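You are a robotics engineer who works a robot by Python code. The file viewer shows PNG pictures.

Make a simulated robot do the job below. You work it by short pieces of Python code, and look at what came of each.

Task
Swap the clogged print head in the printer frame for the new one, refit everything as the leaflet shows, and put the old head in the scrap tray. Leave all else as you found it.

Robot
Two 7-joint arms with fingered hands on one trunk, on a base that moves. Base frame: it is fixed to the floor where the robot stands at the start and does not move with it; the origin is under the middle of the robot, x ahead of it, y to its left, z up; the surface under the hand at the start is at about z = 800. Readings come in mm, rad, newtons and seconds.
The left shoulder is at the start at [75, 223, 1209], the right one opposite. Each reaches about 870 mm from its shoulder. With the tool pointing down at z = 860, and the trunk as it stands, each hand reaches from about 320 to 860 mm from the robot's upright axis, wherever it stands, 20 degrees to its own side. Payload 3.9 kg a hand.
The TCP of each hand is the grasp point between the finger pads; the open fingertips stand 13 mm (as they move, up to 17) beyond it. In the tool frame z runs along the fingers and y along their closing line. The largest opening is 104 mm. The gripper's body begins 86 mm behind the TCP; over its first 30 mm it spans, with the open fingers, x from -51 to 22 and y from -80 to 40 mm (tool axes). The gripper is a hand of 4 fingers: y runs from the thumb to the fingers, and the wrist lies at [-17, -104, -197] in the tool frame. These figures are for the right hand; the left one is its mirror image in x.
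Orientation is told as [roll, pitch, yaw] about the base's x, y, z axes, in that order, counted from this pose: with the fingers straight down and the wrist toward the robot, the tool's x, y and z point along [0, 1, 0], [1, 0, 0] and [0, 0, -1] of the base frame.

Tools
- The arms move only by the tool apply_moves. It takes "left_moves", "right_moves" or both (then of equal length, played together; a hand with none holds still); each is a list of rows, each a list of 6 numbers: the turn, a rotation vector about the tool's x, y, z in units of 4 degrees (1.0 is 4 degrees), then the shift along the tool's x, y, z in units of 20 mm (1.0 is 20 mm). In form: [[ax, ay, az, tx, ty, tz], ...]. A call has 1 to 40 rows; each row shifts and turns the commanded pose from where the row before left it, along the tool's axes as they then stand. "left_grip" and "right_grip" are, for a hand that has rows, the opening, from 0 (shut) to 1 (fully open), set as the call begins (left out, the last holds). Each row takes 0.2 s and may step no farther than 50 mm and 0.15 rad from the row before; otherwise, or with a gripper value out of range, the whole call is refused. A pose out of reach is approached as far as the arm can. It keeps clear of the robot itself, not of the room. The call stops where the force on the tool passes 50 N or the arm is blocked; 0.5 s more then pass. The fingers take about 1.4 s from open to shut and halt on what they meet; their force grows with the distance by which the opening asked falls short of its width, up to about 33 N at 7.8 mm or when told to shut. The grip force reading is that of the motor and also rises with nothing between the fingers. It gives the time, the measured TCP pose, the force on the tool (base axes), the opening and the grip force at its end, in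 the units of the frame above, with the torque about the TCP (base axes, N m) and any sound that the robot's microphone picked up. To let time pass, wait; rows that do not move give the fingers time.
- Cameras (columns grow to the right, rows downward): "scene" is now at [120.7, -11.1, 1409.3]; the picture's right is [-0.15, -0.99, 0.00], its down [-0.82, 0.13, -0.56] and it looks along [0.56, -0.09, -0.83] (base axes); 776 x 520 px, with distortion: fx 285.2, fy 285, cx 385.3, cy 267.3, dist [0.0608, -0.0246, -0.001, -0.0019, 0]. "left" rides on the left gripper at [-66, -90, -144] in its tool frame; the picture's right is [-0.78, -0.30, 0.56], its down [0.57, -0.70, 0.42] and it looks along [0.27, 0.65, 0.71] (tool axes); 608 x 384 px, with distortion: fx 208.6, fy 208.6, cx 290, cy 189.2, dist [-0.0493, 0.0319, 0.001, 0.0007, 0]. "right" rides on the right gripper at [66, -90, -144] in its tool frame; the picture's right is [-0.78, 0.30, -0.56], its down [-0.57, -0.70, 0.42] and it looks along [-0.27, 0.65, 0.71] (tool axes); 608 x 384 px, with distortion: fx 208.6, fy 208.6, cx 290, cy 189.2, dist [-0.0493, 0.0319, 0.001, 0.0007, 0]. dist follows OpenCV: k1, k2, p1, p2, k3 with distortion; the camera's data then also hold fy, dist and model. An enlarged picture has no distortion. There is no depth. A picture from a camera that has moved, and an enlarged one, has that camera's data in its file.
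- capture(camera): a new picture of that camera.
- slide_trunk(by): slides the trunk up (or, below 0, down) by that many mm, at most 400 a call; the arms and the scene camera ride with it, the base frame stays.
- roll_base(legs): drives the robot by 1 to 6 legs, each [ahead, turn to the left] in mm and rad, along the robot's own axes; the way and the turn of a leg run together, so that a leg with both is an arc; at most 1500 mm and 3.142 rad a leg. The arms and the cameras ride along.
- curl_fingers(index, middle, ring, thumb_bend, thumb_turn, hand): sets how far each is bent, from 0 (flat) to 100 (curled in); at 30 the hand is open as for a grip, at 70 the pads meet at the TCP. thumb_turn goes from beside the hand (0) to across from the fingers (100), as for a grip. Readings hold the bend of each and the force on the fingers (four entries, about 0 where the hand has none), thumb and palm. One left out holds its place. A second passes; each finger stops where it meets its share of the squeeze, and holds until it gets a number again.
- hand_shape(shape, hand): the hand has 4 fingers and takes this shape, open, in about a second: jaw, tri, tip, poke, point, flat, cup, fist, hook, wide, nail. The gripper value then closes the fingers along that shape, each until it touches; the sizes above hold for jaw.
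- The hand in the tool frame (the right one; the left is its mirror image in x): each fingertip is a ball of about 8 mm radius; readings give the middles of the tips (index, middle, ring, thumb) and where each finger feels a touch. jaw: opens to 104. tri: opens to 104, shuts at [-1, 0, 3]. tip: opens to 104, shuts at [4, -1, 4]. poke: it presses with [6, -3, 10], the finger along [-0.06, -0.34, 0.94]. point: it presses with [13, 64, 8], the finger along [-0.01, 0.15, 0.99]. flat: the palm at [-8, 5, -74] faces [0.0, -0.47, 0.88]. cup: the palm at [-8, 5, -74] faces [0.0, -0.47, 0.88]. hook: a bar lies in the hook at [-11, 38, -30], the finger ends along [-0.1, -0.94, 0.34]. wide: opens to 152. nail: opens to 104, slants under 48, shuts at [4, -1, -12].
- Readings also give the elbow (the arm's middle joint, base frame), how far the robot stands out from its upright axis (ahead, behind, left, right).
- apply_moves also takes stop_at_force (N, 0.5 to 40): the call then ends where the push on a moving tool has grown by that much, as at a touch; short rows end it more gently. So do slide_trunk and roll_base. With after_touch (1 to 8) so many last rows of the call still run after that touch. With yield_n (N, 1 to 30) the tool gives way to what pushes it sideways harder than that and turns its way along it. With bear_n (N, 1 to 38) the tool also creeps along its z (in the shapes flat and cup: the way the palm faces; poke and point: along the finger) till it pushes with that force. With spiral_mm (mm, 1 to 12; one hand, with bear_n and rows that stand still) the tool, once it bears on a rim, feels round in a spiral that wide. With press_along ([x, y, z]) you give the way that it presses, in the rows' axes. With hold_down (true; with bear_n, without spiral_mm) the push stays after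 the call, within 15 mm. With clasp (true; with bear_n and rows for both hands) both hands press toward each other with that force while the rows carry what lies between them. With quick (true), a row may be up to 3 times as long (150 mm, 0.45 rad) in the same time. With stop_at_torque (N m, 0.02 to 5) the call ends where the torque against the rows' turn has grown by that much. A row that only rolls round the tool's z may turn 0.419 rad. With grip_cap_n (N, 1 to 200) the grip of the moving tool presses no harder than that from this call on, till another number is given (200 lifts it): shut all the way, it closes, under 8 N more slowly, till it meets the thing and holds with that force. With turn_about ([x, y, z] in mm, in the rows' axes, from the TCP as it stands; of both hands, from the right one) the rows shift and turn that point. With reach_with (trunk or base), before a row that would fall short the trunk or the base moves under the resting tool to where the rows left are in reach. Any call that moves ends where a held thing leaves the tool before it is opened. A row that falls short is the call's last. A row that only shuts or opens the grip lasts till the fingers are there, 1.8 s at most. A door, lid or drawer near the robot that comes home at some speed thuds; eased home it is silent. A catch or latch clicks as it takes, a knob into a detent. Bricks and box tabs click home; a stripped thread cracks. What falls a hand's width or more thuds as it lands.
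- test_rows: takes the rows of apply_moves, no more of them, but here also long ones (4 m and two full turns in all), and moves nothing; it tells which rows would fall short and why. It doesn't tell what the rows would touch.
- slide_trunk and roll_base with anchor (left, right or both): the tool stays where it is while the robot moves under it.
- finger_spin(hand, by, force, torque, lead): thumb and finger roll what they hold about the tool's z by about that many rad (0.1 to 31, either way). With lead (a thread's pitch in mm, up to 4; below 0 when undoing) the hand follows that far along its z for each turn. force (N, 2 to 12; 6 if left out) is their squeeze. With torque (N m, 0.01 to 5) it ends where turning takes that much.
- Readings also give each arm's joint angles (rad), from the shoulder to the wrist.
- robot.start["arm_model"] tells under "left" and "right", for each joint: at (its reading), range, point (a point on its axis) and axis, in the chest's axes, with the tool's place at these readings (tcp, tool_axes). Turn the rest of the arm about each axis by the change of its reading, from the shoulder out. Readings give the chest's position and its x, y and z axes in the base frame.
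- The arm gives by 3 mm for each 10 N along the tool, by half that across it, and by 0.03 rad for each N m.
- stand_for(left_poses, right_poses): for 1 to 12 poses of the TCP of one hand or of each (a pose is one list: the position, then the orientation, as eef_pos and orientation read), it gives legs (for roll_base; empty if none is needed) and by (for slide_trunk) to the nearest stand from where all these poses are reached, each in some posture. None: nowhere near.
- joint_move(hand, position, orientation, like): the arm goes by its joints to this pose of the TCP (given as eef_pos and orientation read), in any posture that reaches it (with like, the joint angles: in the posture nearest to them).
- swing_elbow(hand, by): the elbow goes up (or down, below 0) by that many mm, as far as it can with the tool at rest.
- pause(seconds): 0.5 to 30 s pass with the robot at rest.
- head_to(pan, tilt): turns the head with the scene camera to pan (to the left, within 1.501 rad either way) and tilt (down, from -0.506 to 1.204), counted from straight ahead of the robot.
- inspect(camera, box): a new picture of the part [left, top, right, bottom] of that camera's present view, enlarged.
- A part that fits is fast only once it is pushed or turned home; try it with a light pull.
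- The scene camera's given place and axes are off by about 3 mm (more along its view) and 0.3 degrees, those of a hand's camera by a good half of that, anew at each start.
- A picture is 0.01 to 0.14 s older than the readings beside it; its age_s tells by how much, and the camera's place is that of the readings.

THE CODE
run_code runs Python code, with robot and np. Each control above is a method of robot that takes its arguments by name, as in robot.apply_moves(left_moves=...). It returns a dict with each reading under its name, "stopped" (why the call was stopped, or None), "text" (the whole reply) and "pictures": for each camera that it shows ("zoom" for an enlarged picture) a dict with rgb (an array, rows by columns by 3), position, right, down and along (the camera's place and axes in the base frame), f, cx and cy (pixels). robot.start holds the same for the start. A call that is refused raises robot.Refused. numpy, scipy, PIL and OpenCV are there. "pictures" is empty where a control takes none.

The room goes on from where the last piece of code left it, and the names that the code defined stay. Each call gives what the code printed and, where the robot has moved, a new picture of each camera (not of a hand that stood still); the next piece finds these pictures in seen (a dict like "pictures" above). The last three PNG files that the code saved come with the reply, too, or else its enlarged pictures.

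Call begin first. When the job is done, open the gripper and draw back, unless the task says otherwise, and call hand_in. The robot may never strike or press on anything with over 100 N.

Request:
begin()

```text
The code runs in /workdir/runs/start0.
time_s: 0.0
left_eef_pos: [459.8, 127.0, 1025.9]
left_orientation: [-0.001, 0.0, 0.0]
left_force: [0.7, 0.6, 0.2]
left_wrist_torque: [0.01, 0.01, 0.01]
left_finger_gap: 103.7
left_gripper_force: 0.0
left_shape: jaw
left_bend: [30.0, 30.0, 30.0, 30.0, 98.0]
left_finger forces: [0.0, 0.0, 0.1, 0.1, 0.0, 0.0]
left_fingertips: [[-11.8, 58.8, 3.1], [10.6, 59.5, 4.0], [34.3, 60.7, -0.2], [0.9, -59.6, 1.3]]
left_joint angles: [0.255, -0.028, -0.408, 2.365, -0.237, -2.007, 0.337]
left_elbow: [169.7, 198.3, 934.6]
right_eef_pos: [512.8, -278.4, 1020.7]
right_orientation: [0.001, -0.001, -0.001]
right_force: [-0.5, -0.3, 0.0]
right_wrist_torque: [-0.01, 0.0, 0.02]
right_finger_gap: 103.6
right_gripper_force: 0.0
right_shape: jaw
right_bend: [30.0, 30.0, 30.0, 30.0, 98.0]
right_finger forces: [0.0, 0.0, 0.0, 0.0, 0.0, 0.0]
right_fingertips: [[11.9, 58.8, 3.2], [-11.2, 59.6, 2.9], [-35.4, 58.8, -0.2], [0.2, -59.5, 0.9]]
right_joint angles: [0.232, 0.52, -0.017, 2.3, 0.44, -1.799, 0.41]
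right_elbow: [166.6, -362.4, 972.9]
trunk travel left (down, up): [-661.0, 279.0]
robot x, y, heading: [5.7, -0.4, -0.001]
stands out: [591.0, 235.0, 284.0, 434.0]
chest position: [-0.2, 0.8, 1208.6]
chest axes: [[1.0, 0.0, -0.0001], [0.0, 1.0, 0.0001], [0.0001, -0.0001, 1.0]]
head pan, tilt: [-0.155, 0.974]
at 0 s; pictures: scene, right, left
```

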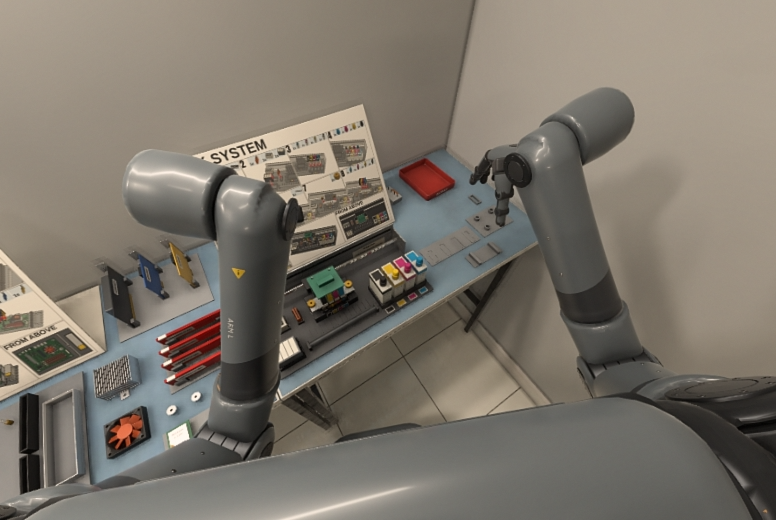

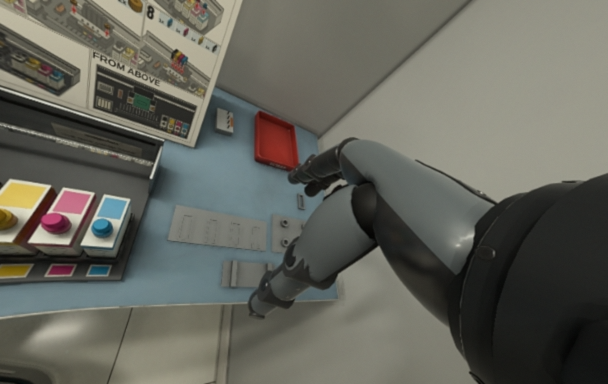

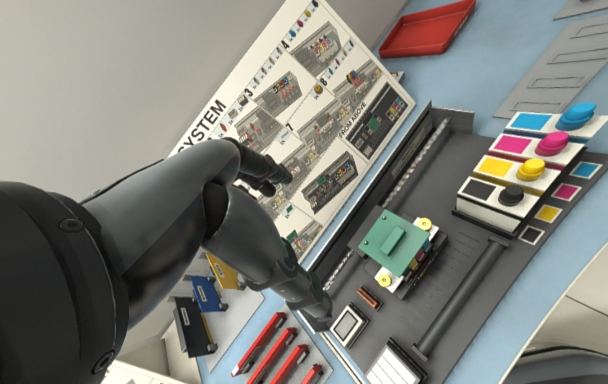

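```python
import numpy as np, cv2
from PIL import Image
print(robot.start.keys())
print(robot.start['arm_model'])
r=robot.inspect(camera='scene',box=[190,95,410,275])
Image.fromarray(r['pictures']['zoom']['rgb']).save('a.png')
r=robot.inspect(camera='scene',box=[270,220,450,360])
Image.fromarray(r['pictures']['zoom']['rgb']).save('b.png')
r=robot.inspect(camera='scene',box=[380,140,540,290])
Image.fromarray(r['pictures']['zoom']['rgb']).save('c.png')
print(r['text'])
```

```text
dict_keys(['stopped', 'text', 'time_s', 'left_eef_pos', 'left_orientation', 'left_force', 'left_wrist_torque', 'left_finger_gap', 'left_gripper_force', 'left_shape', 'left_bend', 'left_finger forces', 'left_fingertips', 'left_joint angles', 'left_elbow', 'right_eef_pos', 'right_orientation', 'right_force', 'right_wrist_torque', 'right_finger_gap', 'right_gripper_force', 'right_shape', 'right_bend', 'right_finger forces', 'right_fingertips', 'right_joint angles', 'right_elbow', 'trunk travel left (down, up)', 'robot x, y, heading', 'stands out', 'chest position', 'chest axes', 'head pan, tilt', 'pictures', 'arm_model'])
{'left': {'at': [0.25552, -0.02827, -0.40841, 2.3644, -0.23719, -2.00661, 0.33598], 'range': [[-1.15192, 2.96706], [-0.40143, 2.56563], [-2.56563, 2.56563], [0.03491, 2.51327], [-2.86234, 2.86234], [-2.00713, 2.00713], [-3.00197, 3.00197]], 'point': [[69.8, 153.6, 0.1], [75.0, 222.9, 0.7], [95.8, 219.7, -83.5], [169.7, 198.3, -273.0], [239.7, 155.1, -195.5], [355.5, 143.9, 14.2], [388.6, 143.9, -29.7]], 'axis': [[0.0, -0.9554, -0.2955], [0.9675, -0.0747, 0.2415], [-0.2393, 0.0374, 0.9702], [-0.4589, -0.8849, -0.0791], [-0.4294, 0.2989, -0.8522], [-0.2633, -0.9441, -0.1984], [-0.6019, 0.0001, 0.7986]], 'slides': [False, False, False, False, False, False, False], 'tcp': [459.9, 127.1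, -182.3], 'tool_axes': [[0.0, 1.0, 0.0], [1.0, 0.0, 0.0001], [0.0001, 0.0, -1.0]]}, 'right': {'at': [0.23126, 0.51958, -0.01833, 2.29982, 0.43982, -1.79943, 0.40998], 'range': [[-1.15192, 2.96706], [-0.40143, 2.56563], [-2.56563, 2.56563], [0.03491, 2.51327], [-2.86234, 2.86234], [-2.00713, 2.00713], [-3.00197, 3.00197]], 'point': [[69.8, -153.5, 0.1], [74.5, -222.8, 0.6], [94.0, -265.2, -72.5], [168.3, -361.7, -236.9], [255.6, -328.6, -173.1], [409.0, -295.1, 8.1], [442.0, -295.1, -35.8]], 'axis': [[0.0, -0.9553, 0.2956], [-0.9733, -0.0678, -0.2192], [0.2239, -0.489, -0.8431], [-0.0322, -0.8683, 0.495], [0.5773, 0.3881, 0.7184], [0.3182, -0.9172, 0.2399], [0.6016, -0.0002, -0.7988]], 'slides': [False, False, False, False, False, False, False], 'tcp': [513.3, -278.3, -188.4], 'tool_axes': [[0.0002, 1.0, -0.0001], [1.0, -0.0002, -0.0003], [-0.0003, -0.0001, -1.0]]}}
3.50 times; it has an f, cx and cy of its own
at 0 s; pictures: a.png, b.png, c.png
```

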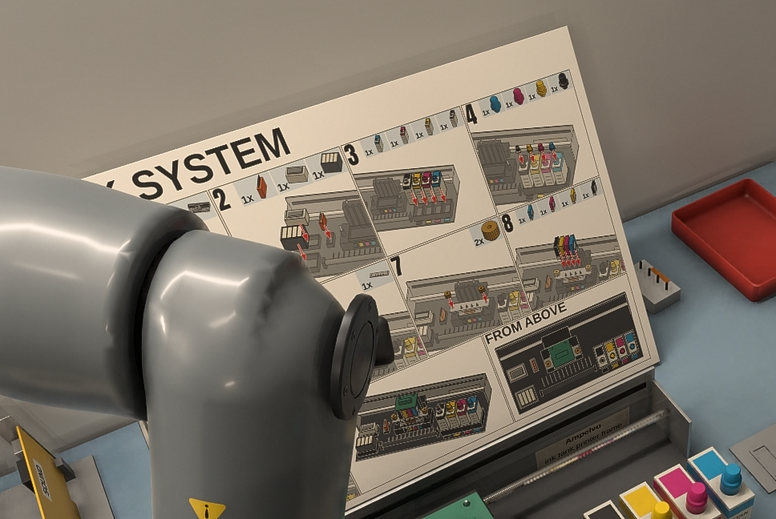

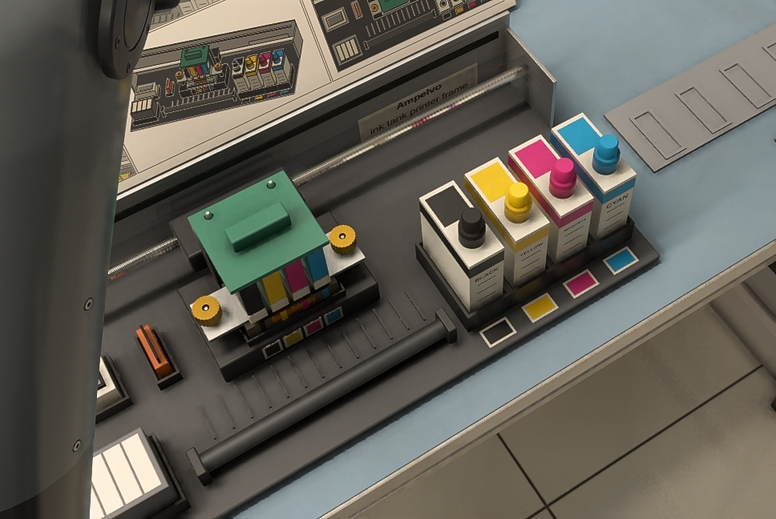

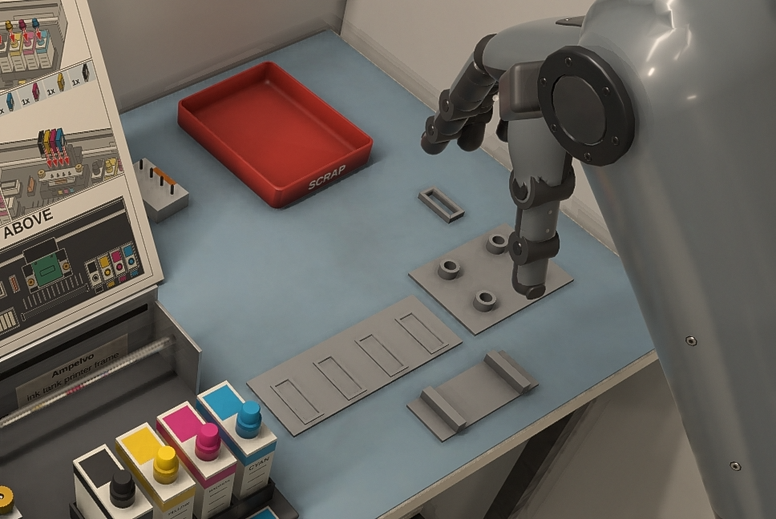

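```python
from scipy.spatial.transform import Rotation as Rot
R0=np.array([[0,1,0],[1,0,0],[0,0,-1.]]).T
def o2R(o): return Rot.from_euler('xyz',o).as_matrix()@R0
def R2o(R): return Rot.from_matrix(R@R0.T).as_euler('xyz')
print({k:v for k,v in robot.start['pictures']['scene'].items() if k!='rgb'})
print({k:v for k,v in r['pictures']['zoom'].items() if k!='rgb'})
def ray(pic,u,v):
    f=pic['f']; fy=pic.get('fy',f)
    if pic.get('dist') is not None and np.any(pic.get('dist')):
        K=np.array([[f,0,pic['cx']],[0,fy,pic['cy']],[0,0,1.]])
        p=cv2.undistortPointsIter(np.array([[[u,v]]],float),K,np.array(pic['dist'],float),None,None,(3,50,1e-9))[0,0]
    else: p=[(u-pic['cx'])/f,(v-pic['cy'])/fy]
    d=p[0]*np.array(pic['right'])+p[1]*np.array(pic['down'])+np.array(pic['along'])
    return np.array(pic['position'],float),d/np.linalg.norm(d)
def onz(pic,u,v,z):
    o,d=ray(pic,u,v); return o+d*(z-o[2])/d[2]
def proj(pic,P):
    P=np.atleast_2d(np.array(P,float))-np.array(pic['position'])
    X=np.c_[P@np.array(pic['right']),P@np.array(pic['down']),P@np.array(pic['along'])]
    f=pic['f']; fy=pic.get('fy',f)
    K=np.array([[f,0,pic['cx']],[0,fy,pic['cy']],[0,0,1.]])
    dist=np.array(pic['dist'],float) if pic.get('dist') is not None else np.zeros(5)
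    return cv2.projectPoints(X,np.zeros(3),np.zeros(3),K,dist)[0][:,0]
def tri(obs):
    A=np.zeros((3,3));b=np.zeros(3);rs=[]
    for pic,u,v in obs:
        o,d=ray(pic,u,v);M=np.eye(3)-np.outer(d,d);A+=M;b+=M@o;rs.append((o,M))
    P=np.linalg.solve(A,b)
    return P,[round(float(np.linalg.norm(M@(P-o))),2) for o,M in rs]
np.set_printoptions(precision=2,suppress=True,linewidth=150)
S=robot.start['pictures']['scene']
for n,(u,v) in dict(tcornerR=(538,242),tcornerB=(446,149),tedge=(280,399),tray=(427,180),leafBR=(395,220),prFR=(434,290),parts=(450,246),bar=(484,255),nuts=(485,222),newhead=(393,195)).items():
    print(n,onz(S,u,v,800))
```

```text
{'position': array([ 120.7,  -11.1, 1409.3]), 'right': array([-0.1541, -0.9881,  0.    ]), 'down': array([-0.8171,  0.1275, -0.5622]), 'along': array([ 0.5555, -0.0866, -0.827 ]), 'f': 285.2, 'cx': 385.3, 'cy': 267.3, 'fy': 285.0, 'dist': array([ 0.0608, -0.0246, -0.001 , -0.0019,  0.    ]), 'model': 'radial', 'age_s': 0.021}
{'position': array([ 120.7,  -11.1, 1409.3]), 'right': array([-0.1541, -0.9881,  0.    ]), 'down': array([-0.8171,  0.1275, -0.5622]), 'along': array([ 0.5555, -0.0866, -0.827 ]), 'f': 997.5, 'cx': 130.0, 'cy': 440.0, 'age_s': 0.021}
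tcornerR [ 547.84 -496.87  800.  ]
tcornerB [ 997.19 -365.67  800.  ]
tedge [255.9  174.11 800.  ]
tray [ 846.7  -261.06  800.  ]
leafBR [ 689.9  -128.42  800.  ]
prFR [ 445.14 -182.36  800.  ]
parts [ 571.96 -259.26  800.  ]
bar [ 528.5  -339.13  800.  ]
nuts [ 641.23 -382.34  800.  ]
newhead [ 794.65 -140.51  800.  ]
at 0 s; pictures: none, as the robot has not moved
```

```python
ST={'last':robot.start}
def upd(r):
    if 'right_eef_pos' in r: ST['last']=r
    return r
def pose(h,r=None):
    r=r or ST['last']; return np.array(r[h+'_eef_pos'],float),o2R(r[h+'_orientation'])
CMD={h:pose(h) for h in('left','right')}
def rows_between(p0,Ra,p1,Rb,step=25,rstep=0.1,n=None):
    rv=Rot.from_matrix(Ra.T@Rb).as_rotvec()
    if n is None: n=int(max(1,np.ceil(np.linalg.norm(p1-p0)/step-1e-9),np.ceil(np.linalg.norm(rv)/rstep-1e-9)))
    rows=[];R=Ra.copy();dR=Rot.from_rotvec(rv/n).as_matrix()
    for i in range(n):
        t=R.T@(p1-p0)/n
        rows.append(list(rv/n/np.radians(4))+list(t/20));R=R@dR
    return rows
def brief(r,h):
    print(h,'pos',np.array(r[h+'_eef_pos']),'ori',np.round(r[h+'_orientation'],3).tolist(),'F',r[h+'_force'],'T',r[h+'_wrist_torque'],'gap',r[h+'_finger_gap'],'gf',r[h+'_gripper_force'],'ff',r[h+'_finger forces'],'| stop:',r['stopped'])
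def go(h,p=None,R=None,step=25,rstep=0.1,grip=None,hold=0,q=False,**kw):
    p0,Ra=pose(h)
    p=p0 if p is None else np.array(p,float); R=Ra if R is None else R
    rows=rows_between(p0,Ra,p,R,step,rstep)+[[0]*6]*hold
    a={h+'_moves':rows}
    if grip is not None: a[h+'_grip']=grip
    r=upd(robot.apply_moves(**a,**kw))
    if not q: brief(r,h)
    return r
r=go('left',[400,360,1100])
print(r['text'])
```

```text
left pos [ 456.1  143.7 1032.4] ori [-0.004, 0.0, 0.0] F [-0.5, 0.3, 0.7] T [0.02, -0.01, -0.02] gap 103.7 gf 0.0 ff [0.0, 0.1, 0.0, 0.1, 0.0, 0.0] | stop: None
time_s: 0.6
left_eef_pos: [456.1, 143.7, 1032.4]
left_orientation: [-0.004, 0.0, 0.0]
left_force: [-0.5, 0.3, 0.7]
left_wrist_torque: [0.02, -0.01, -0.02]
left_finger_gap: 103.7
left_gripper_force: 0.0
left_shape: jaw
left_bend: [30.0, 30.0, 30.0, 30.0, 98.0]
left_finger forces: [0.0, 0.1, 0.0, 0.1, 0.0, 0.0]
left_fingertips: [[-11.8, 58.8, 3.1], [10.6, 59.5, 4.0], [34.3, 60.7, -0.2], [0.9, -59.6, 1.3]]
left_joint angles: [0.241, -0.131, -0.342, 2.379, -0.312, -2.009, 0.197]
left_elbow: [167.2, 172.0, 938.2]
left hand out of reach, approached as far as the arm can: row 1 (row 1: the arm would meet the robot's body; short by 6.0 mm and 0.0 rad)
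right_eef_pos: [512.7, -278.7, 1020.7]
right_orientation: [0.001, -0.001, -0.001]
right_force: [0.4, 0.6, -0.4]
right_wrist_torque: [0.02, 0.0, 0.05]
right_finger_gap: 103.6
right_gripper_force: 0.2
right_shape: jaw
right_bend: [30.0, 30.0, 30.0, 30.0, 98.0]
right_finger forces: [0.0, 0.0, 0.1, 0.0, 0.0, 0.0]
right_fingertips: [[11.9, 58.8, 3.2], [-11.2, 59.6, 2.9], [-35.4, 58.8, -0.2], [0.2, -59.5, 0.9]]
right_joint angles: [0.23, 0.52, -0.019, 2.299, 0.44, -1.799, 0.41]
right_elbow: [166.6, -362.4, 972.9]
left joints allow a turn about the tool's z of: [0.0, 0.0]
trunk travel left (down, up): [-661.0, 279.0]
robot x, y, heading: [5.7, -0.4, -0.001]
stands out: [591.0, 235.0, 288.0, 434.0]
chest position: [-0.6, 0.5, 1208.8]
chest axes: [[1.0, 0.0, 0.0002], [0.0, 1.0, 0.0004], [-0.0002, -0.0004, 1.0]]
head pan, tilt: [-0.155, 0.974]
at 1 s; pictures: scene, left
```

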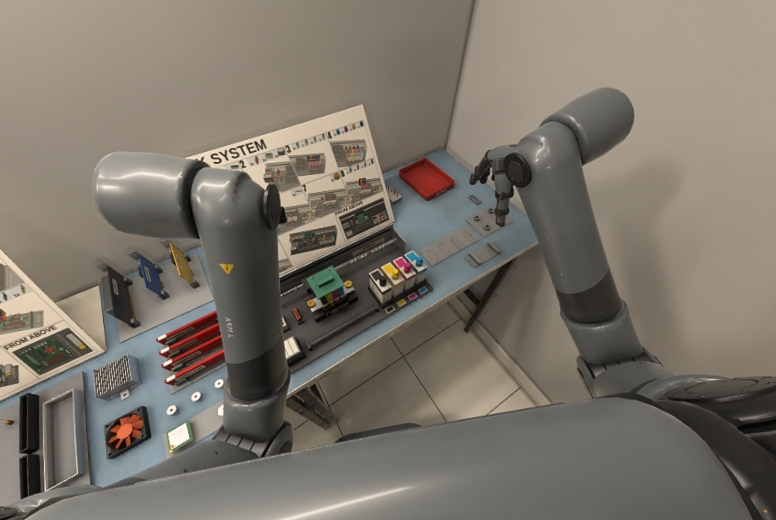

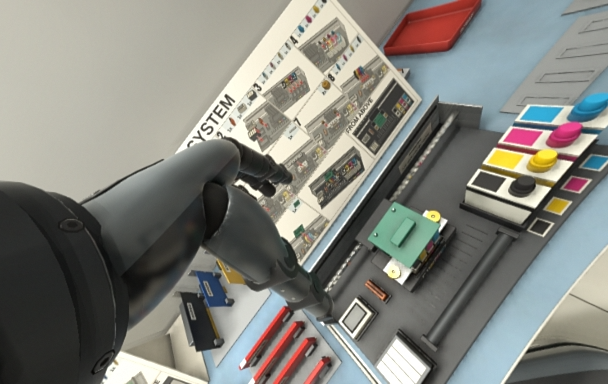

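```python
def test(h,p,R):
    p0,Ra=pose(h)
    rows=rows_between(p0,Ra,np.array(p,float),R,25,0.1)
    r=robot.test_rows(**{h+'_moves':rows}); print(p,r['text']); return r
test('left',[450,400,1030],o2R([0,0,0.5]))
test('left',[480,400,1030],o2R([0,-0.3,0.3]))
test('left',[400,450,1030],o2R([0,-0.3,0.7]))
```

```text
[450, 400, 1030] left hand would fall short: row 1 (row 1: the arm would meet the robot's body; short by 23.0 mm and 0.052 rad; another posture of the arm reaches the last pose; with reach_with the robot looks for a place from which the rows are in reach)
left fingertips at the last pose, as now bent (base frame): [[507.0, 417.0, 1027.0], [497.0, 438.0, 1026.0], [486.0, 459.0, 1030.0], [397.0, 371.0, 1028.0]]
[480, 400, 1030] every row is in reach
left fingertips at the last pose, as now bent (base frame): [[538.0, 405.0, 1044.0], [532.0, 427.0, 1043.0], [524.0, 450.0, 1047.0], [425.0, 382.0, 1011.0]]
[400, 450, 1030] left hand would fall short: row 5, 6, 7, 8, 9, 10 (row 5: the arm would meet the robot's body; short by 14.0 mm and 0.035 rad; another posture of the arm reaches the last pose; with reach_with the robot looks for a place from which the rows are in reach)
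left fingertips at the last pose, as now bent (base frame): [[451.0, 477.0, 1044.0], [437.0, 495.0, 1044.0], [421.0, 513.0, 1048.0], [356.0, 413.0, 1011.0]]
at 1 s; pictures: scene
```

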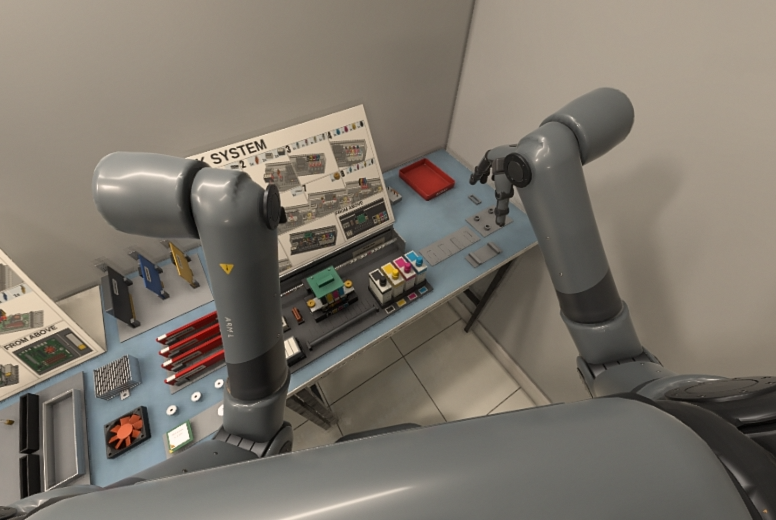

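```python
r=test('left',[440,360,1070],o2R([0,-0.45,0.3]))
if 'every row' in r['text']:
    r=go('left',[440,360,1070],o2R([0,-0.45,0.3]))
```

```text
[440, 360, 1070] left hand would fall short: row 4, 5, 6, 7, 8, 9 (row 4: the arm would meet the robot's body; short by 23.0 mm and 0.052 rad; another posture of the arm reaches the last pose; with reach_with the robot looks for a place from which the rows are in reach)
left fingertips at the last pose, as now bent (base frame): [[495.0, 364.0, 1092.0], [490.0, 386.0, 1092.0], [481.0, 408.0, 1096.0], [388.0, 343.0, 1042.0]]
at 1 s; pictures: scene
```

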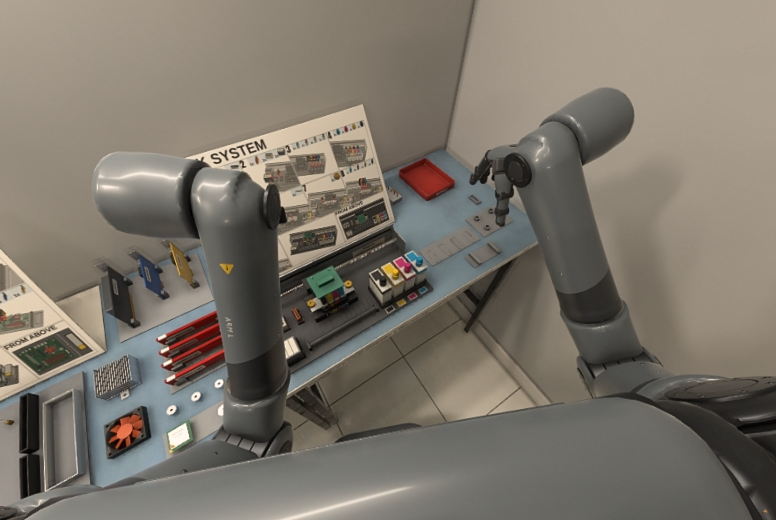

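```python
r=upd(robot.swing_elbow(hand='left',by=80)); print(r['text'])
r=test('left',[440,380,1050],o2R([0,-0.3,0.3]))
if 'every row' in r['text']:
    r=go('left',[440,380,1050],o2R([0,-0.3,0.3]))
```

```text
time_s: 1.1
left_eef_pos: [456.5, 143.7, 1032.0]
left_orientation: [-0.001, -0.001, -0.002]
left_force: [-0.4, -0.4, 0.1]
left_wrist_torque: [-0.01, 0.02, -0.01]
left_finger_gap: 103.7
left_gripper_force: 0.1
left_shape: jaw
left_bend: [30.0, 30.0, 30.0, 30.0, 98.0]
left_finger forces: [0.0, 0.1, 0.1, 0.1, 0.0, 0.0]
left_fingertips: [[-11.8, 58.8, 3.1], [10.6, 59.5, 4.0], [34.3, 60.7, -0.2], [0.9, -59.6, 1.3]]
left_joint angles: [0.241, -0.127, -0.344, 2.377, -0.314, -2.009, 0.199]
left_elbow: [166.8, 169.0, 937.9]
left hand out of reach, approached as far as the arm can: row 1
right_eef_pos: [512.9, -278.5, 1020.5]
right_orientation: [0.001, -0.001, -0.001]
right_force: [-0.8, 0.6, 0.6]
right_wrist_torque: [-0.02, 0.02, 0.04]
right_finger_gap: 103.6
right_gripper_force: 0.0
right_shape: jaw
right_bend: [30.0, 30.0, 30.0, 30.0, 98.0]
right_finger forces: [0.0, 0.0, 0.0, 0.0, 0.0, 0.0]
right_fingertips: [[11.9, 58.8, 3.2], [-11.2, 59.6, 2.9], [-35.4, 58.8, -0.2], [0.2, -59.5, 0.9]]
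right_joint angles: [0.23, 0.52, -0.019, 2.299, 0.44, -1.799, 0.41]
right_elbow: [166.6, -362.4, 972.9]
trunk travel left (down, up): [-661.0, 279.0]
robot x, y, heading: [5.7, -0.4, -0.001]
stands out: [591.0, 235.0, 288.0, 434.0]
chest position: [-0.3, 0.7, 1208.8]
chest axes: [[1.0, 0.0, -0.0001], [0.0, 1.0, 0.0001], [0.0001, -0.0001, 1.0]]
head pan, tilt: [-0.155, 0.974]
[440, 380, 1050] left hand would fall short: row 5, 6, 7, 8, 9, 10 (row 5: the arm would meet the robot's body; short by 18.0 mm and 0.035 rad; another posture of the arm reaches the last pose; with reach_with the robot looks for a place from which the rows are in reach)
left fingertips at the last pose, as now bent (base frame): [[497.0, 385.0, 1064.0], [491.0, 407.0, 1063.0], [483.0, 430.0, 1067.0], [384.0, 362.0, 1031.0]]
at 1 s; pictures: scene
```

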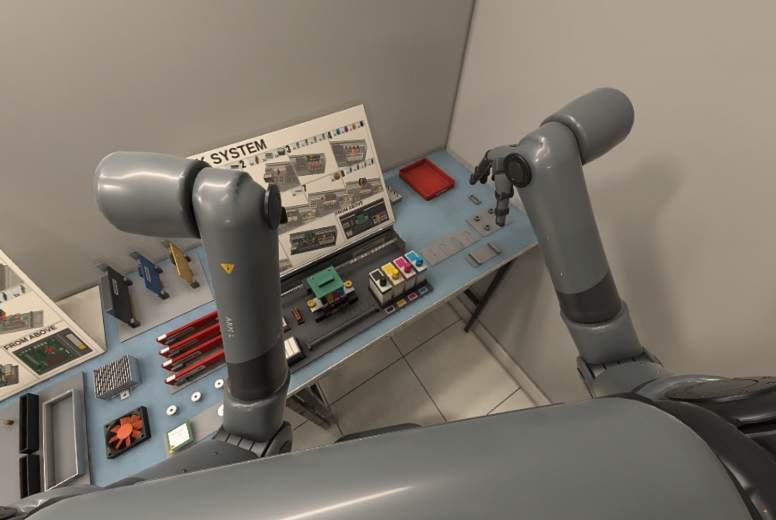

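```python
r=go('left',[470,150,1032],o2R([0,-0.4,0.0]))
print(r['left_joint angles'],r['left_elbow'])
r=upd(robot.swing_elbow(hand='left',by=60)); print(r['left_joint angles'],r['left_elbow'],r['text'][-600:])
r=test('left',[440,380,1050],o2R([0,-0.3,0.3]))
if 'every row' in r['text']:
    r=go('left',[440,380,1050],o2R([0,-0.3,0.3]))
```

```text
left pos [ 468.4  148.2 1030.4] ori [0.005, -0.397, -0.003] F [0.2, -0.8, 0.1] T [-0.02, 0.0, 0.01] gap 103.7 gf 0.1 ff [0.0, 0.0, 0.0, 0.0, 0.0, 0.1] | stop: None
[-0.122, -0.073, -0.513, 2.512, -0.471, -1.424, 0.208] [60.3, 190.7, 922.0]
[-0.122, -0.073, -0.511, 2.512, -0.469, -1.424, 0.208] [60.3, 190.7, 922.0] _gripper_force: 0.0
right_shape: jaw
right_bend: [30.0, 30.0, 30.0, 30.0, 98.0]
right_finger forces: [0.0, 0.1, 0.1, 0.0, 0.0, 0.0]
right_fingertips: [[11.9, 58.8, 3.2], [-11.2, 59.6, 2.9], [-35.4, 58.8, -0.2], [0.2, -59.5, 0.9]]
right_joint angles: [0.23, 0.52, -0.019, 2.299, 0.44, -1.798, 0.41]
right_elbow: [166.6, -362.4, 972.9]
trunk travel left (down, up): [-661.0, 279.0]
robot x, y, heading: [5.7, -0.4, -0.001]
stands out: [591.0, 235.0, 284.0, 434.0]
chest position: [-0.2, 0.9, 1208.9]
chest axes: [[1.0, 0.0, -0.0001], [0.0, 1.0, 0.0], [0.0001, 0.0, 1.0]]
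head pan, tilt: [-0.155, 0.974]
[440, 380, 1050] left hand would fall short: row 1, 2, 3, 4, 5, 6, 7, 8, 9, 10 (row 1: the arm would meet the robot's body; short by 20.0 mm and 0.035 rad; another posture of the arm reaches the last pose; with reach_with the robot looks for a place from which the rows are in reach)
left fingertips at the last pose, as now bent (base frame): [[498.0, 387.0, 1064.0], [493.0, 409.0, 1063.0], [484.0, 432.0, 1067.0], [386.0, 364.0, 1031.0]]
at 3 s; pictures: scene, left
```

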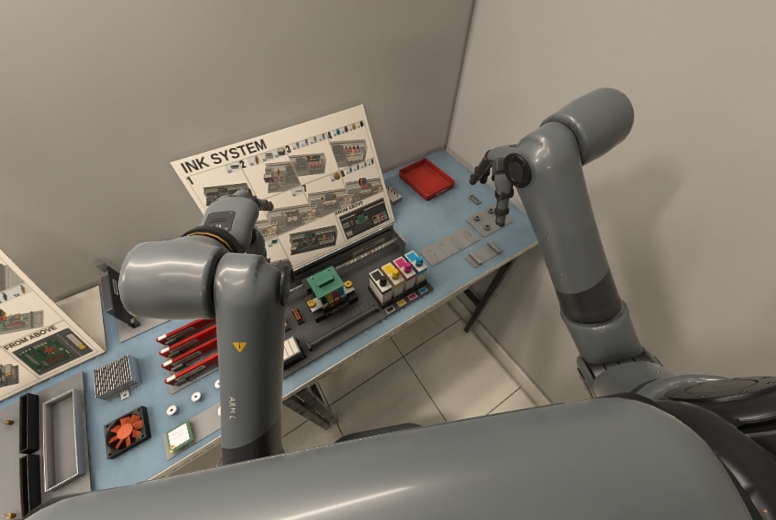

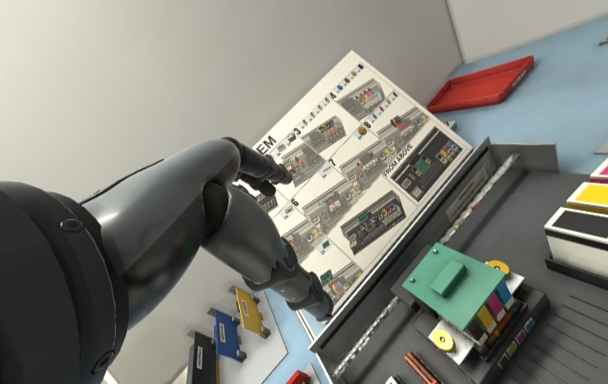

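```python
AM=robot.start['arm_model']
def fk_chest(h,q):
    m=AM[h]; T=np.eye(4); pts=[]
    for i in range(7):
        a=np.array(m['axis'][i],float);a/=np.linalg.norm(a);p=np.array(m['point'][i],float)
        pts.append(T[:3,:3]@p+T[:3,3])
        R=Rot.from_rotvec(a*(q[i]-m['at'][i])).as_matrix()
        A=np.eye(4);A[:3,:3]=R;A[:3,3]=p-R@p;T=T@A
    return T[:3,:3]@np.array(m['tcp'])+T[:3,3],T[:3,:3]@np.array(m['tool_axes']).T,np.array(pts)
def chest(r=None):
    r=r or ST['last'];return np.array(r['chest position'],float),np.array(r['chest axes'],float).T
def fk(h,q,ch=None):
    c,C=ch or chest();p,R,pts=fk_chest(h,q);return c+C@p,C@R,c+pts@C.T
from scipy.optimize import least_squares
def ik(h,p,R,q0,ch=None,w=0.5,margin=0.05):
    rg=np.array(AM[h]['range']);lo=rg[:,0]+margin;hi=rg[:,1]-margin;q0=np.clip(q0,lo+1e-6,hi-1e-6)
    def res(q):
        a,B,_=fk(h,q,ch);return np.r_[a-p,200*Rot.from_matrix(R.T@B).as_rotvec(),w*(q-q0)]
    s=least_squares(res,q0,bounds=(lo,hi));return s.x,np.linalg.norm(s.fun[:6])
print(fk('left',ST['last']['left_joint angles'])[0],pose('left')[0])
q,e=ik('left',np.array([460,360,1040.]),o2R([0,-0.2,0.2]),np.array([0.23,0.8,0,2.3,0.44,-1.8,0.41]),w=3)
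print(q,e,fk('left',q)[2])
q0=np.array(ST['last']['left_joint angles'])
for s in np.linspace(0,1,6): 
    p=fk('left',q0+(q-q0)*s)[0];print(p,p[:2]@[0.917,0.399])
```

```text
[ 468.17  149.58 1031.32] [ 468.3  148.1 1030.4]
[ 0.23 -0.06  0.33  2.46 -0.05 -1.81 -0.13] 0.6979306479975709 [[  69.6   154.5  1208.99]
 [  74.22  223.84 1209.46]
 [  92.5   218.24 1124.8 ]
 [ 163.28  212.74  932.99]
 [ 236.2   240.63 1014.7 ]
 [ 319.03  348.6  1212.16]
 [ 359.28  356.77 1175.62]]
[ 468.17  149.58 1031.32] 488.9976552978592
[ 477.48  197.88 1029.75] 516.8019722679213
[ 480.86  244.13 1030.95] 538.3612536640582
[ 478.71  287.17 1033.73] 553.5611454453358
[ 471.66  326.07 1037.04] 562.6132025438667
[ 460.5   360.16 1039.98] 565.9858298962411
at 3 s; pictures: none, as the robot has not moved
```

```python
def ikfix(h,p,R,q0,j,val,ch=None):
    rg=np.array(AM[h]['range']);lo=rg[:,0]+0.02;hi=rg[:,1]-0.02;q0=np.clip(q0,lo+1e-6,hi-1e-6)
    def res(q):
        a,B,_=fk(h,q,ch);return np.r_[a-p,200*Rot.from_matrix(R.T@B).as_rotvec(),300*(q[j]-val),0.05*(q-q0)]
    s=least_squares(res,q0,bounds=(lo,hi));return s.x,np.linalg.norm(s.fun[:7])
for v in [0,0.2,0.4,0.6,0.8,1.0]:
    q,e=ikfix('left',np.array([460,360,1040.]),o2R([0,-0.2,0.2]),np.array([0.23,v,0,2.3,0.44,-1.8,0.41]),1,v)
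    print(v,q,round(e,1),fk('left',q)[2][3])
```

```text
0 [ 0.19  0.    0.3   2.47  0.   -1.8  -0.06] 0.0 [153.12 229.81 929.83]
0.2 [ 0.08  0.2   0.25  2.49  0.15 -1.76  0.13] 0.2 [122.7  287.66 930.12]
0.4 [ 0.    0.4   0.22  2.49  0.29 -1.7   0.31] 4.3 [100.07 342.36 945.22]
0.6 [-0.07  0.6   0.21  2.49  0.42 -1.62  0.47] 7.7 [ 78.26 392.53 972.41]
0.8 [-0.15  0.8   0.22  2.49  0.53 -1.52  0.62] 10.2 [  57.83  436.08 1010.68]
1.0 [-0.25  1.    0.24  2.49  0.62 -1.39  0.76] 11.6 [  39.65  471.08 1058.8 ]
at 3 s; pictures: none, as the robot has not moved
```

```python
q,e=ikfix('left',np.array([470,370,1020.]),o2R([0,-0.15,0.2]),np.array([0.1,0.3,0.2,2.4,0.2,-1.8,0.2]),1,0.35);print(q,e)
r=upd(robot.joint_move(hand='left',position=[470,370,1020],orientation=[0,-0.15,0.2],like=list(q)));brief(r,'left');print(r['left_joint angles'])
def zoom(cam,box,name=None):
    r=robot.inspect(camera=cam,box=[int(b) for b in box]);p=r['pictures']['zoom']
    if name: Image.fromarray(p['rgb']).save(name)
    return p
z=zoom('scene',[165,140,295,230],'a.png')
z=zoom('scene',[265,100,395,190],'b.png')
z=zoom('scene',[200,195,330,285],'c.png')
```

```text
[ 0.02  0.35  0.23  2.43  0.27 -1.7   0.25] 4.290064374537979e-06
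left pos [ 469.8  370.6 1020.3] ori [0.002, -0.152, 0.199] F [0.8, 0.2, -0.3] T [-0.01, 0.02, -0.02] gap 103.7 gf 0.1 ff [0.0, 0.1, 0.0, 0.0, 0.0, 0.0] | stop: None
[-0.176, 0.792, 0.206, 2.459, 0.52, -1.477, 0.6]
at 6 s; pictures: scene, left, a.png, b.png, c.png
```

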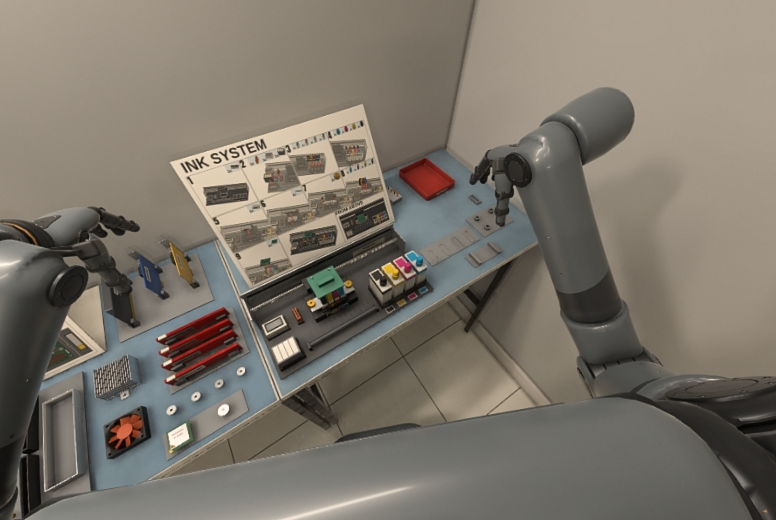

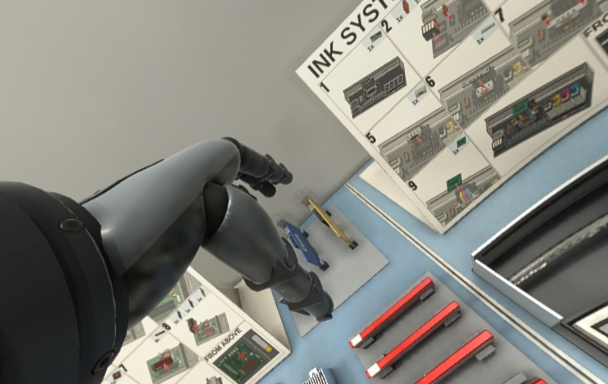

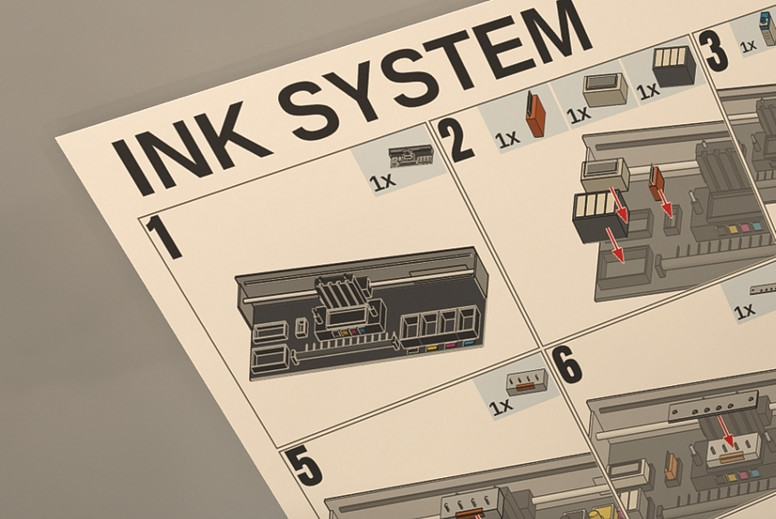

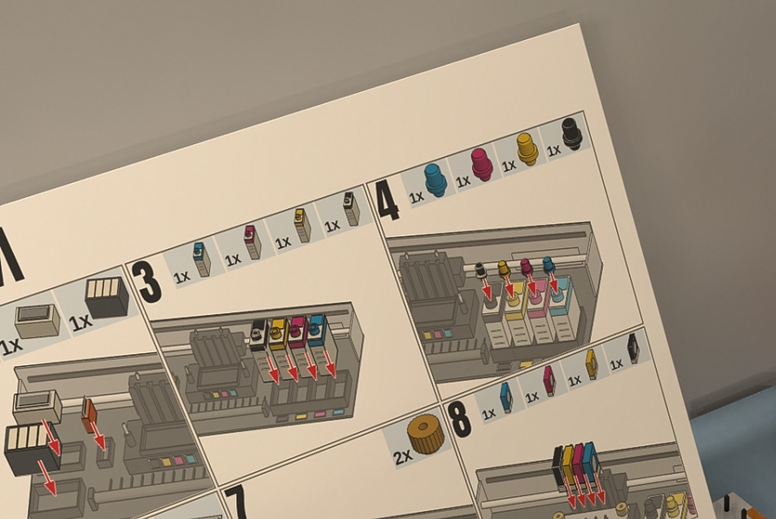

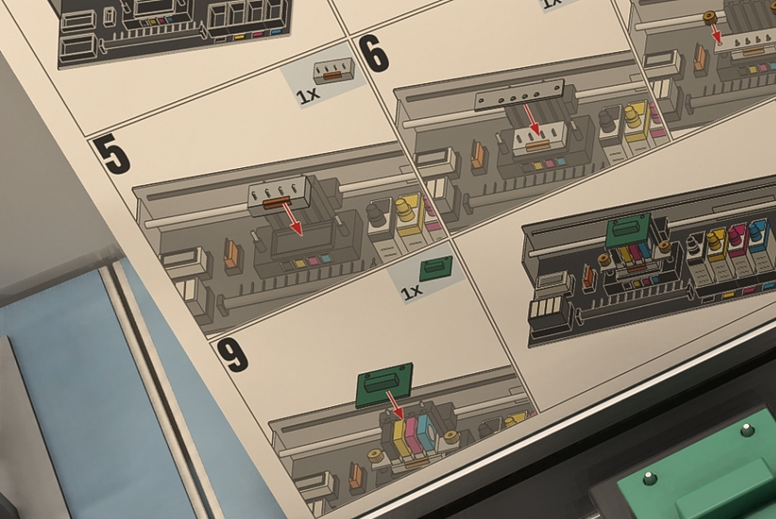

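```python
S1=seen['scene'];L1=seen['left']
z=zoom('scene',[280,165,400,255],'a.png')
z=zoom('scene',[285,255,375,325],'b.png')
z=zoom('scene',[370,150,470,220],'c.png')
print('leaflet TL',tri([(S1,169,162),(L1,295,71)]))
print('leaflet BL',tri([(S1,250,288),(L1,442,234)]))
print('leaflet2 BR',tri([(S1,105,352),(L1,291,351)]))
```

```text
leaflet TL (array([ 646.75,  314.68, 1068.31]), [2.61, 2.61])
leaflet BL (array([517.76, 256.33, 805.36]), [1.06, 1.06])
leaflet2 BR (array([414.37, 546.67, 786.57]), [1.29, 1.29])
at 6 s; pictures: a.png, b.png, c.png
```

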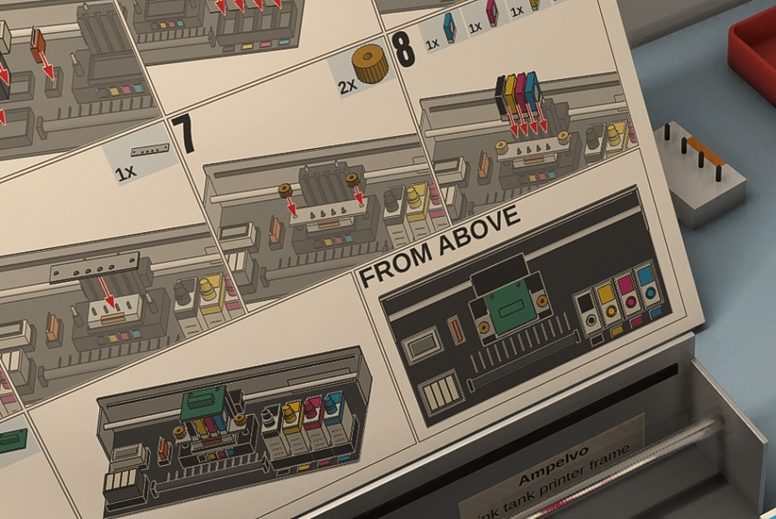

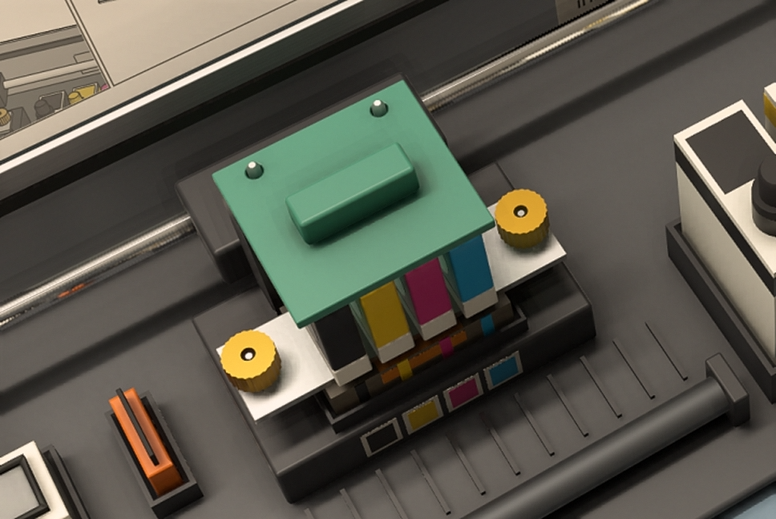

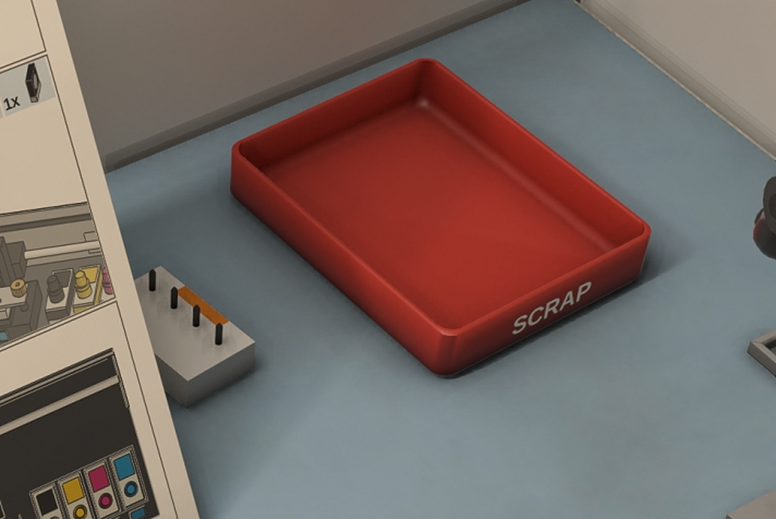

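```python
r=upd(robot.head_to(pan=-1.2,tilt=1.1)); 
c=robot.capture(camera='scene')['pictures']['scene'];Image.fromarray(c['rgb']).save('a.png');Sa=c
r=upd(robot.head_to(pan=1.2,tilt=1.1)); 
c=robot.capture(camera='scene')['pictures']['scene'];Image.fromarray(c['rgb']).save('b.png');Sb=c
r=upd(robot.head_to(pan=0,tilt=0.95)); 
```

```text
at 12 s; pictures: scene, a.png, b.png
```

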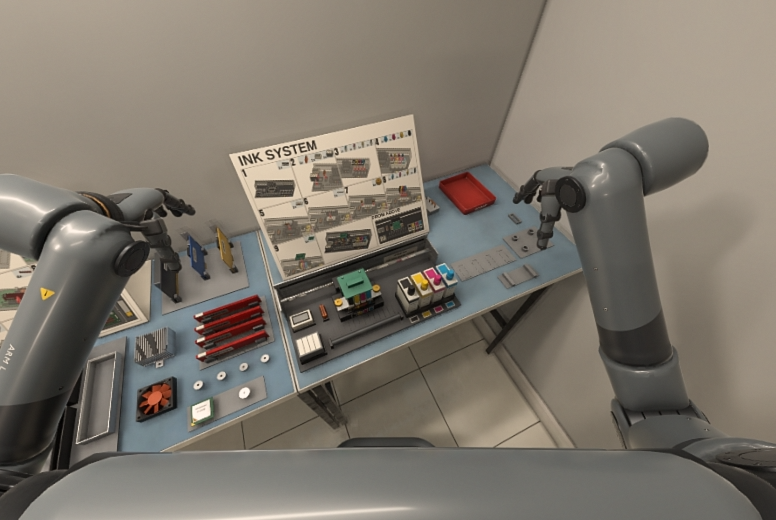

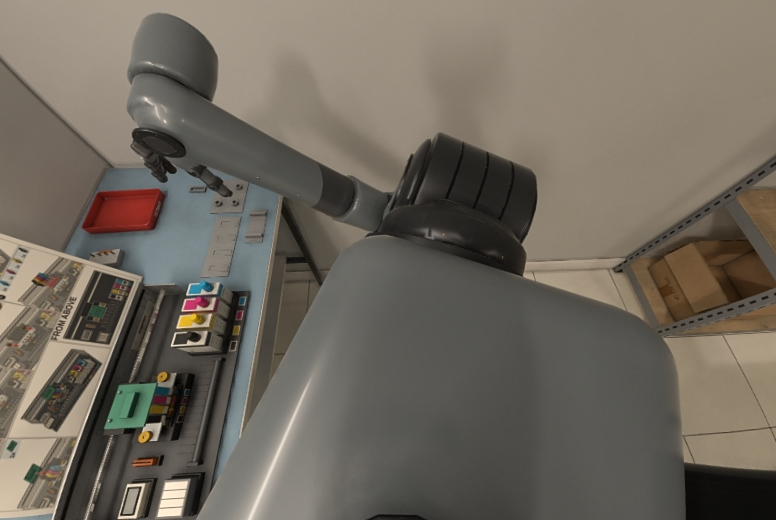

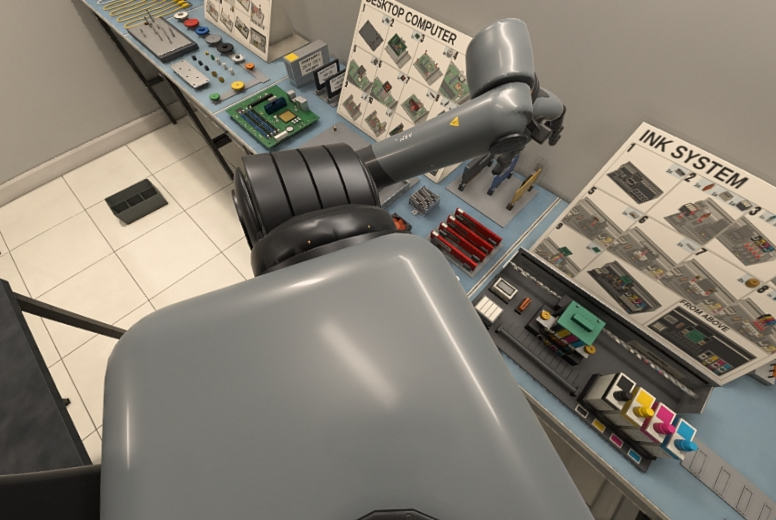

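```python
r=upd(robot.head_to(pan=-0.155,tilt=0.974))
def tips(h='right',r=None):
    r=r or ST['last']; return np.array(r[h+'_fingertips'])
for sh in ['tip','nail']:
    r=upd(robot.hand_shape(shape=sh,hand='right'));print(sh,r['right_fingertips'],r['right_finger_gap'],r['right_bend'])
    for g in [0.6,0.45,0.35,0.25,0.15,0.05]:
        r=upd(robot.apply_moves(right_moves=[[0]*6],right_grip=g));print(g,r['right_fingertips'],r['right_finger_gap'],r['right_bend'])
        if g==0.25: Image.fromarray(r['pictures']['right']['rgb']).save(sh+'.png')
```

```text
tip [[11.7, 58.9, 2.6], [-10.7, -2.3, -44.8], [-30.3, -7.3, -50.3], [0.2, -59.5, 0.9]] 98.2 [32.0, 92.0, 93.0, 30.0, 98.0]
0.6 [[10.0, 32.9, 3.7], [-11.3, -3.0, -47.1], [-30.7, -6.8, -55.3], [0.1, -36.0, 3.2]] 56.7 [51.0, 93.0, 96.0, 45.0, 100.0]
0.45 [[9.9, 28.6, 3.5], [-11.3, -3.7, -44.9], [-29.9, -8.0, -54.5], [0.1, -32.1, 2.3]] 46.5 [53.0, 93.0, 95.0, 51.0, 100.0]
0.35 [[8.8, 23.1, 4.6], [-10.8, -4.7, -45.7], [-29.9, -8.0, -54.5], [0.0, -25.2, 1.8]] 32.0 [58.0, 93.0, 95.0, 58.0, 100.0]
0.25 [[9.0, 20.3, 4.2], [-10.3, -3.2, -46.0], [-30.1, -7.5, -53.9], [0.6, -20.6, 2.8]] 22.6 [61.0, 93.0, 95.0, 62.0, 100.0]
Traceback (most recent call last):
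  File "code13", line 9, in <module>
    if g==0.25: Image.fromarray(r['pictures']['right']['rgb']).save(sh+'.png')
                                ~~~~~~~~~~~~~^^^^^^^^^
KeyError: 'right'
at 19 s; pictures: scene, right
```

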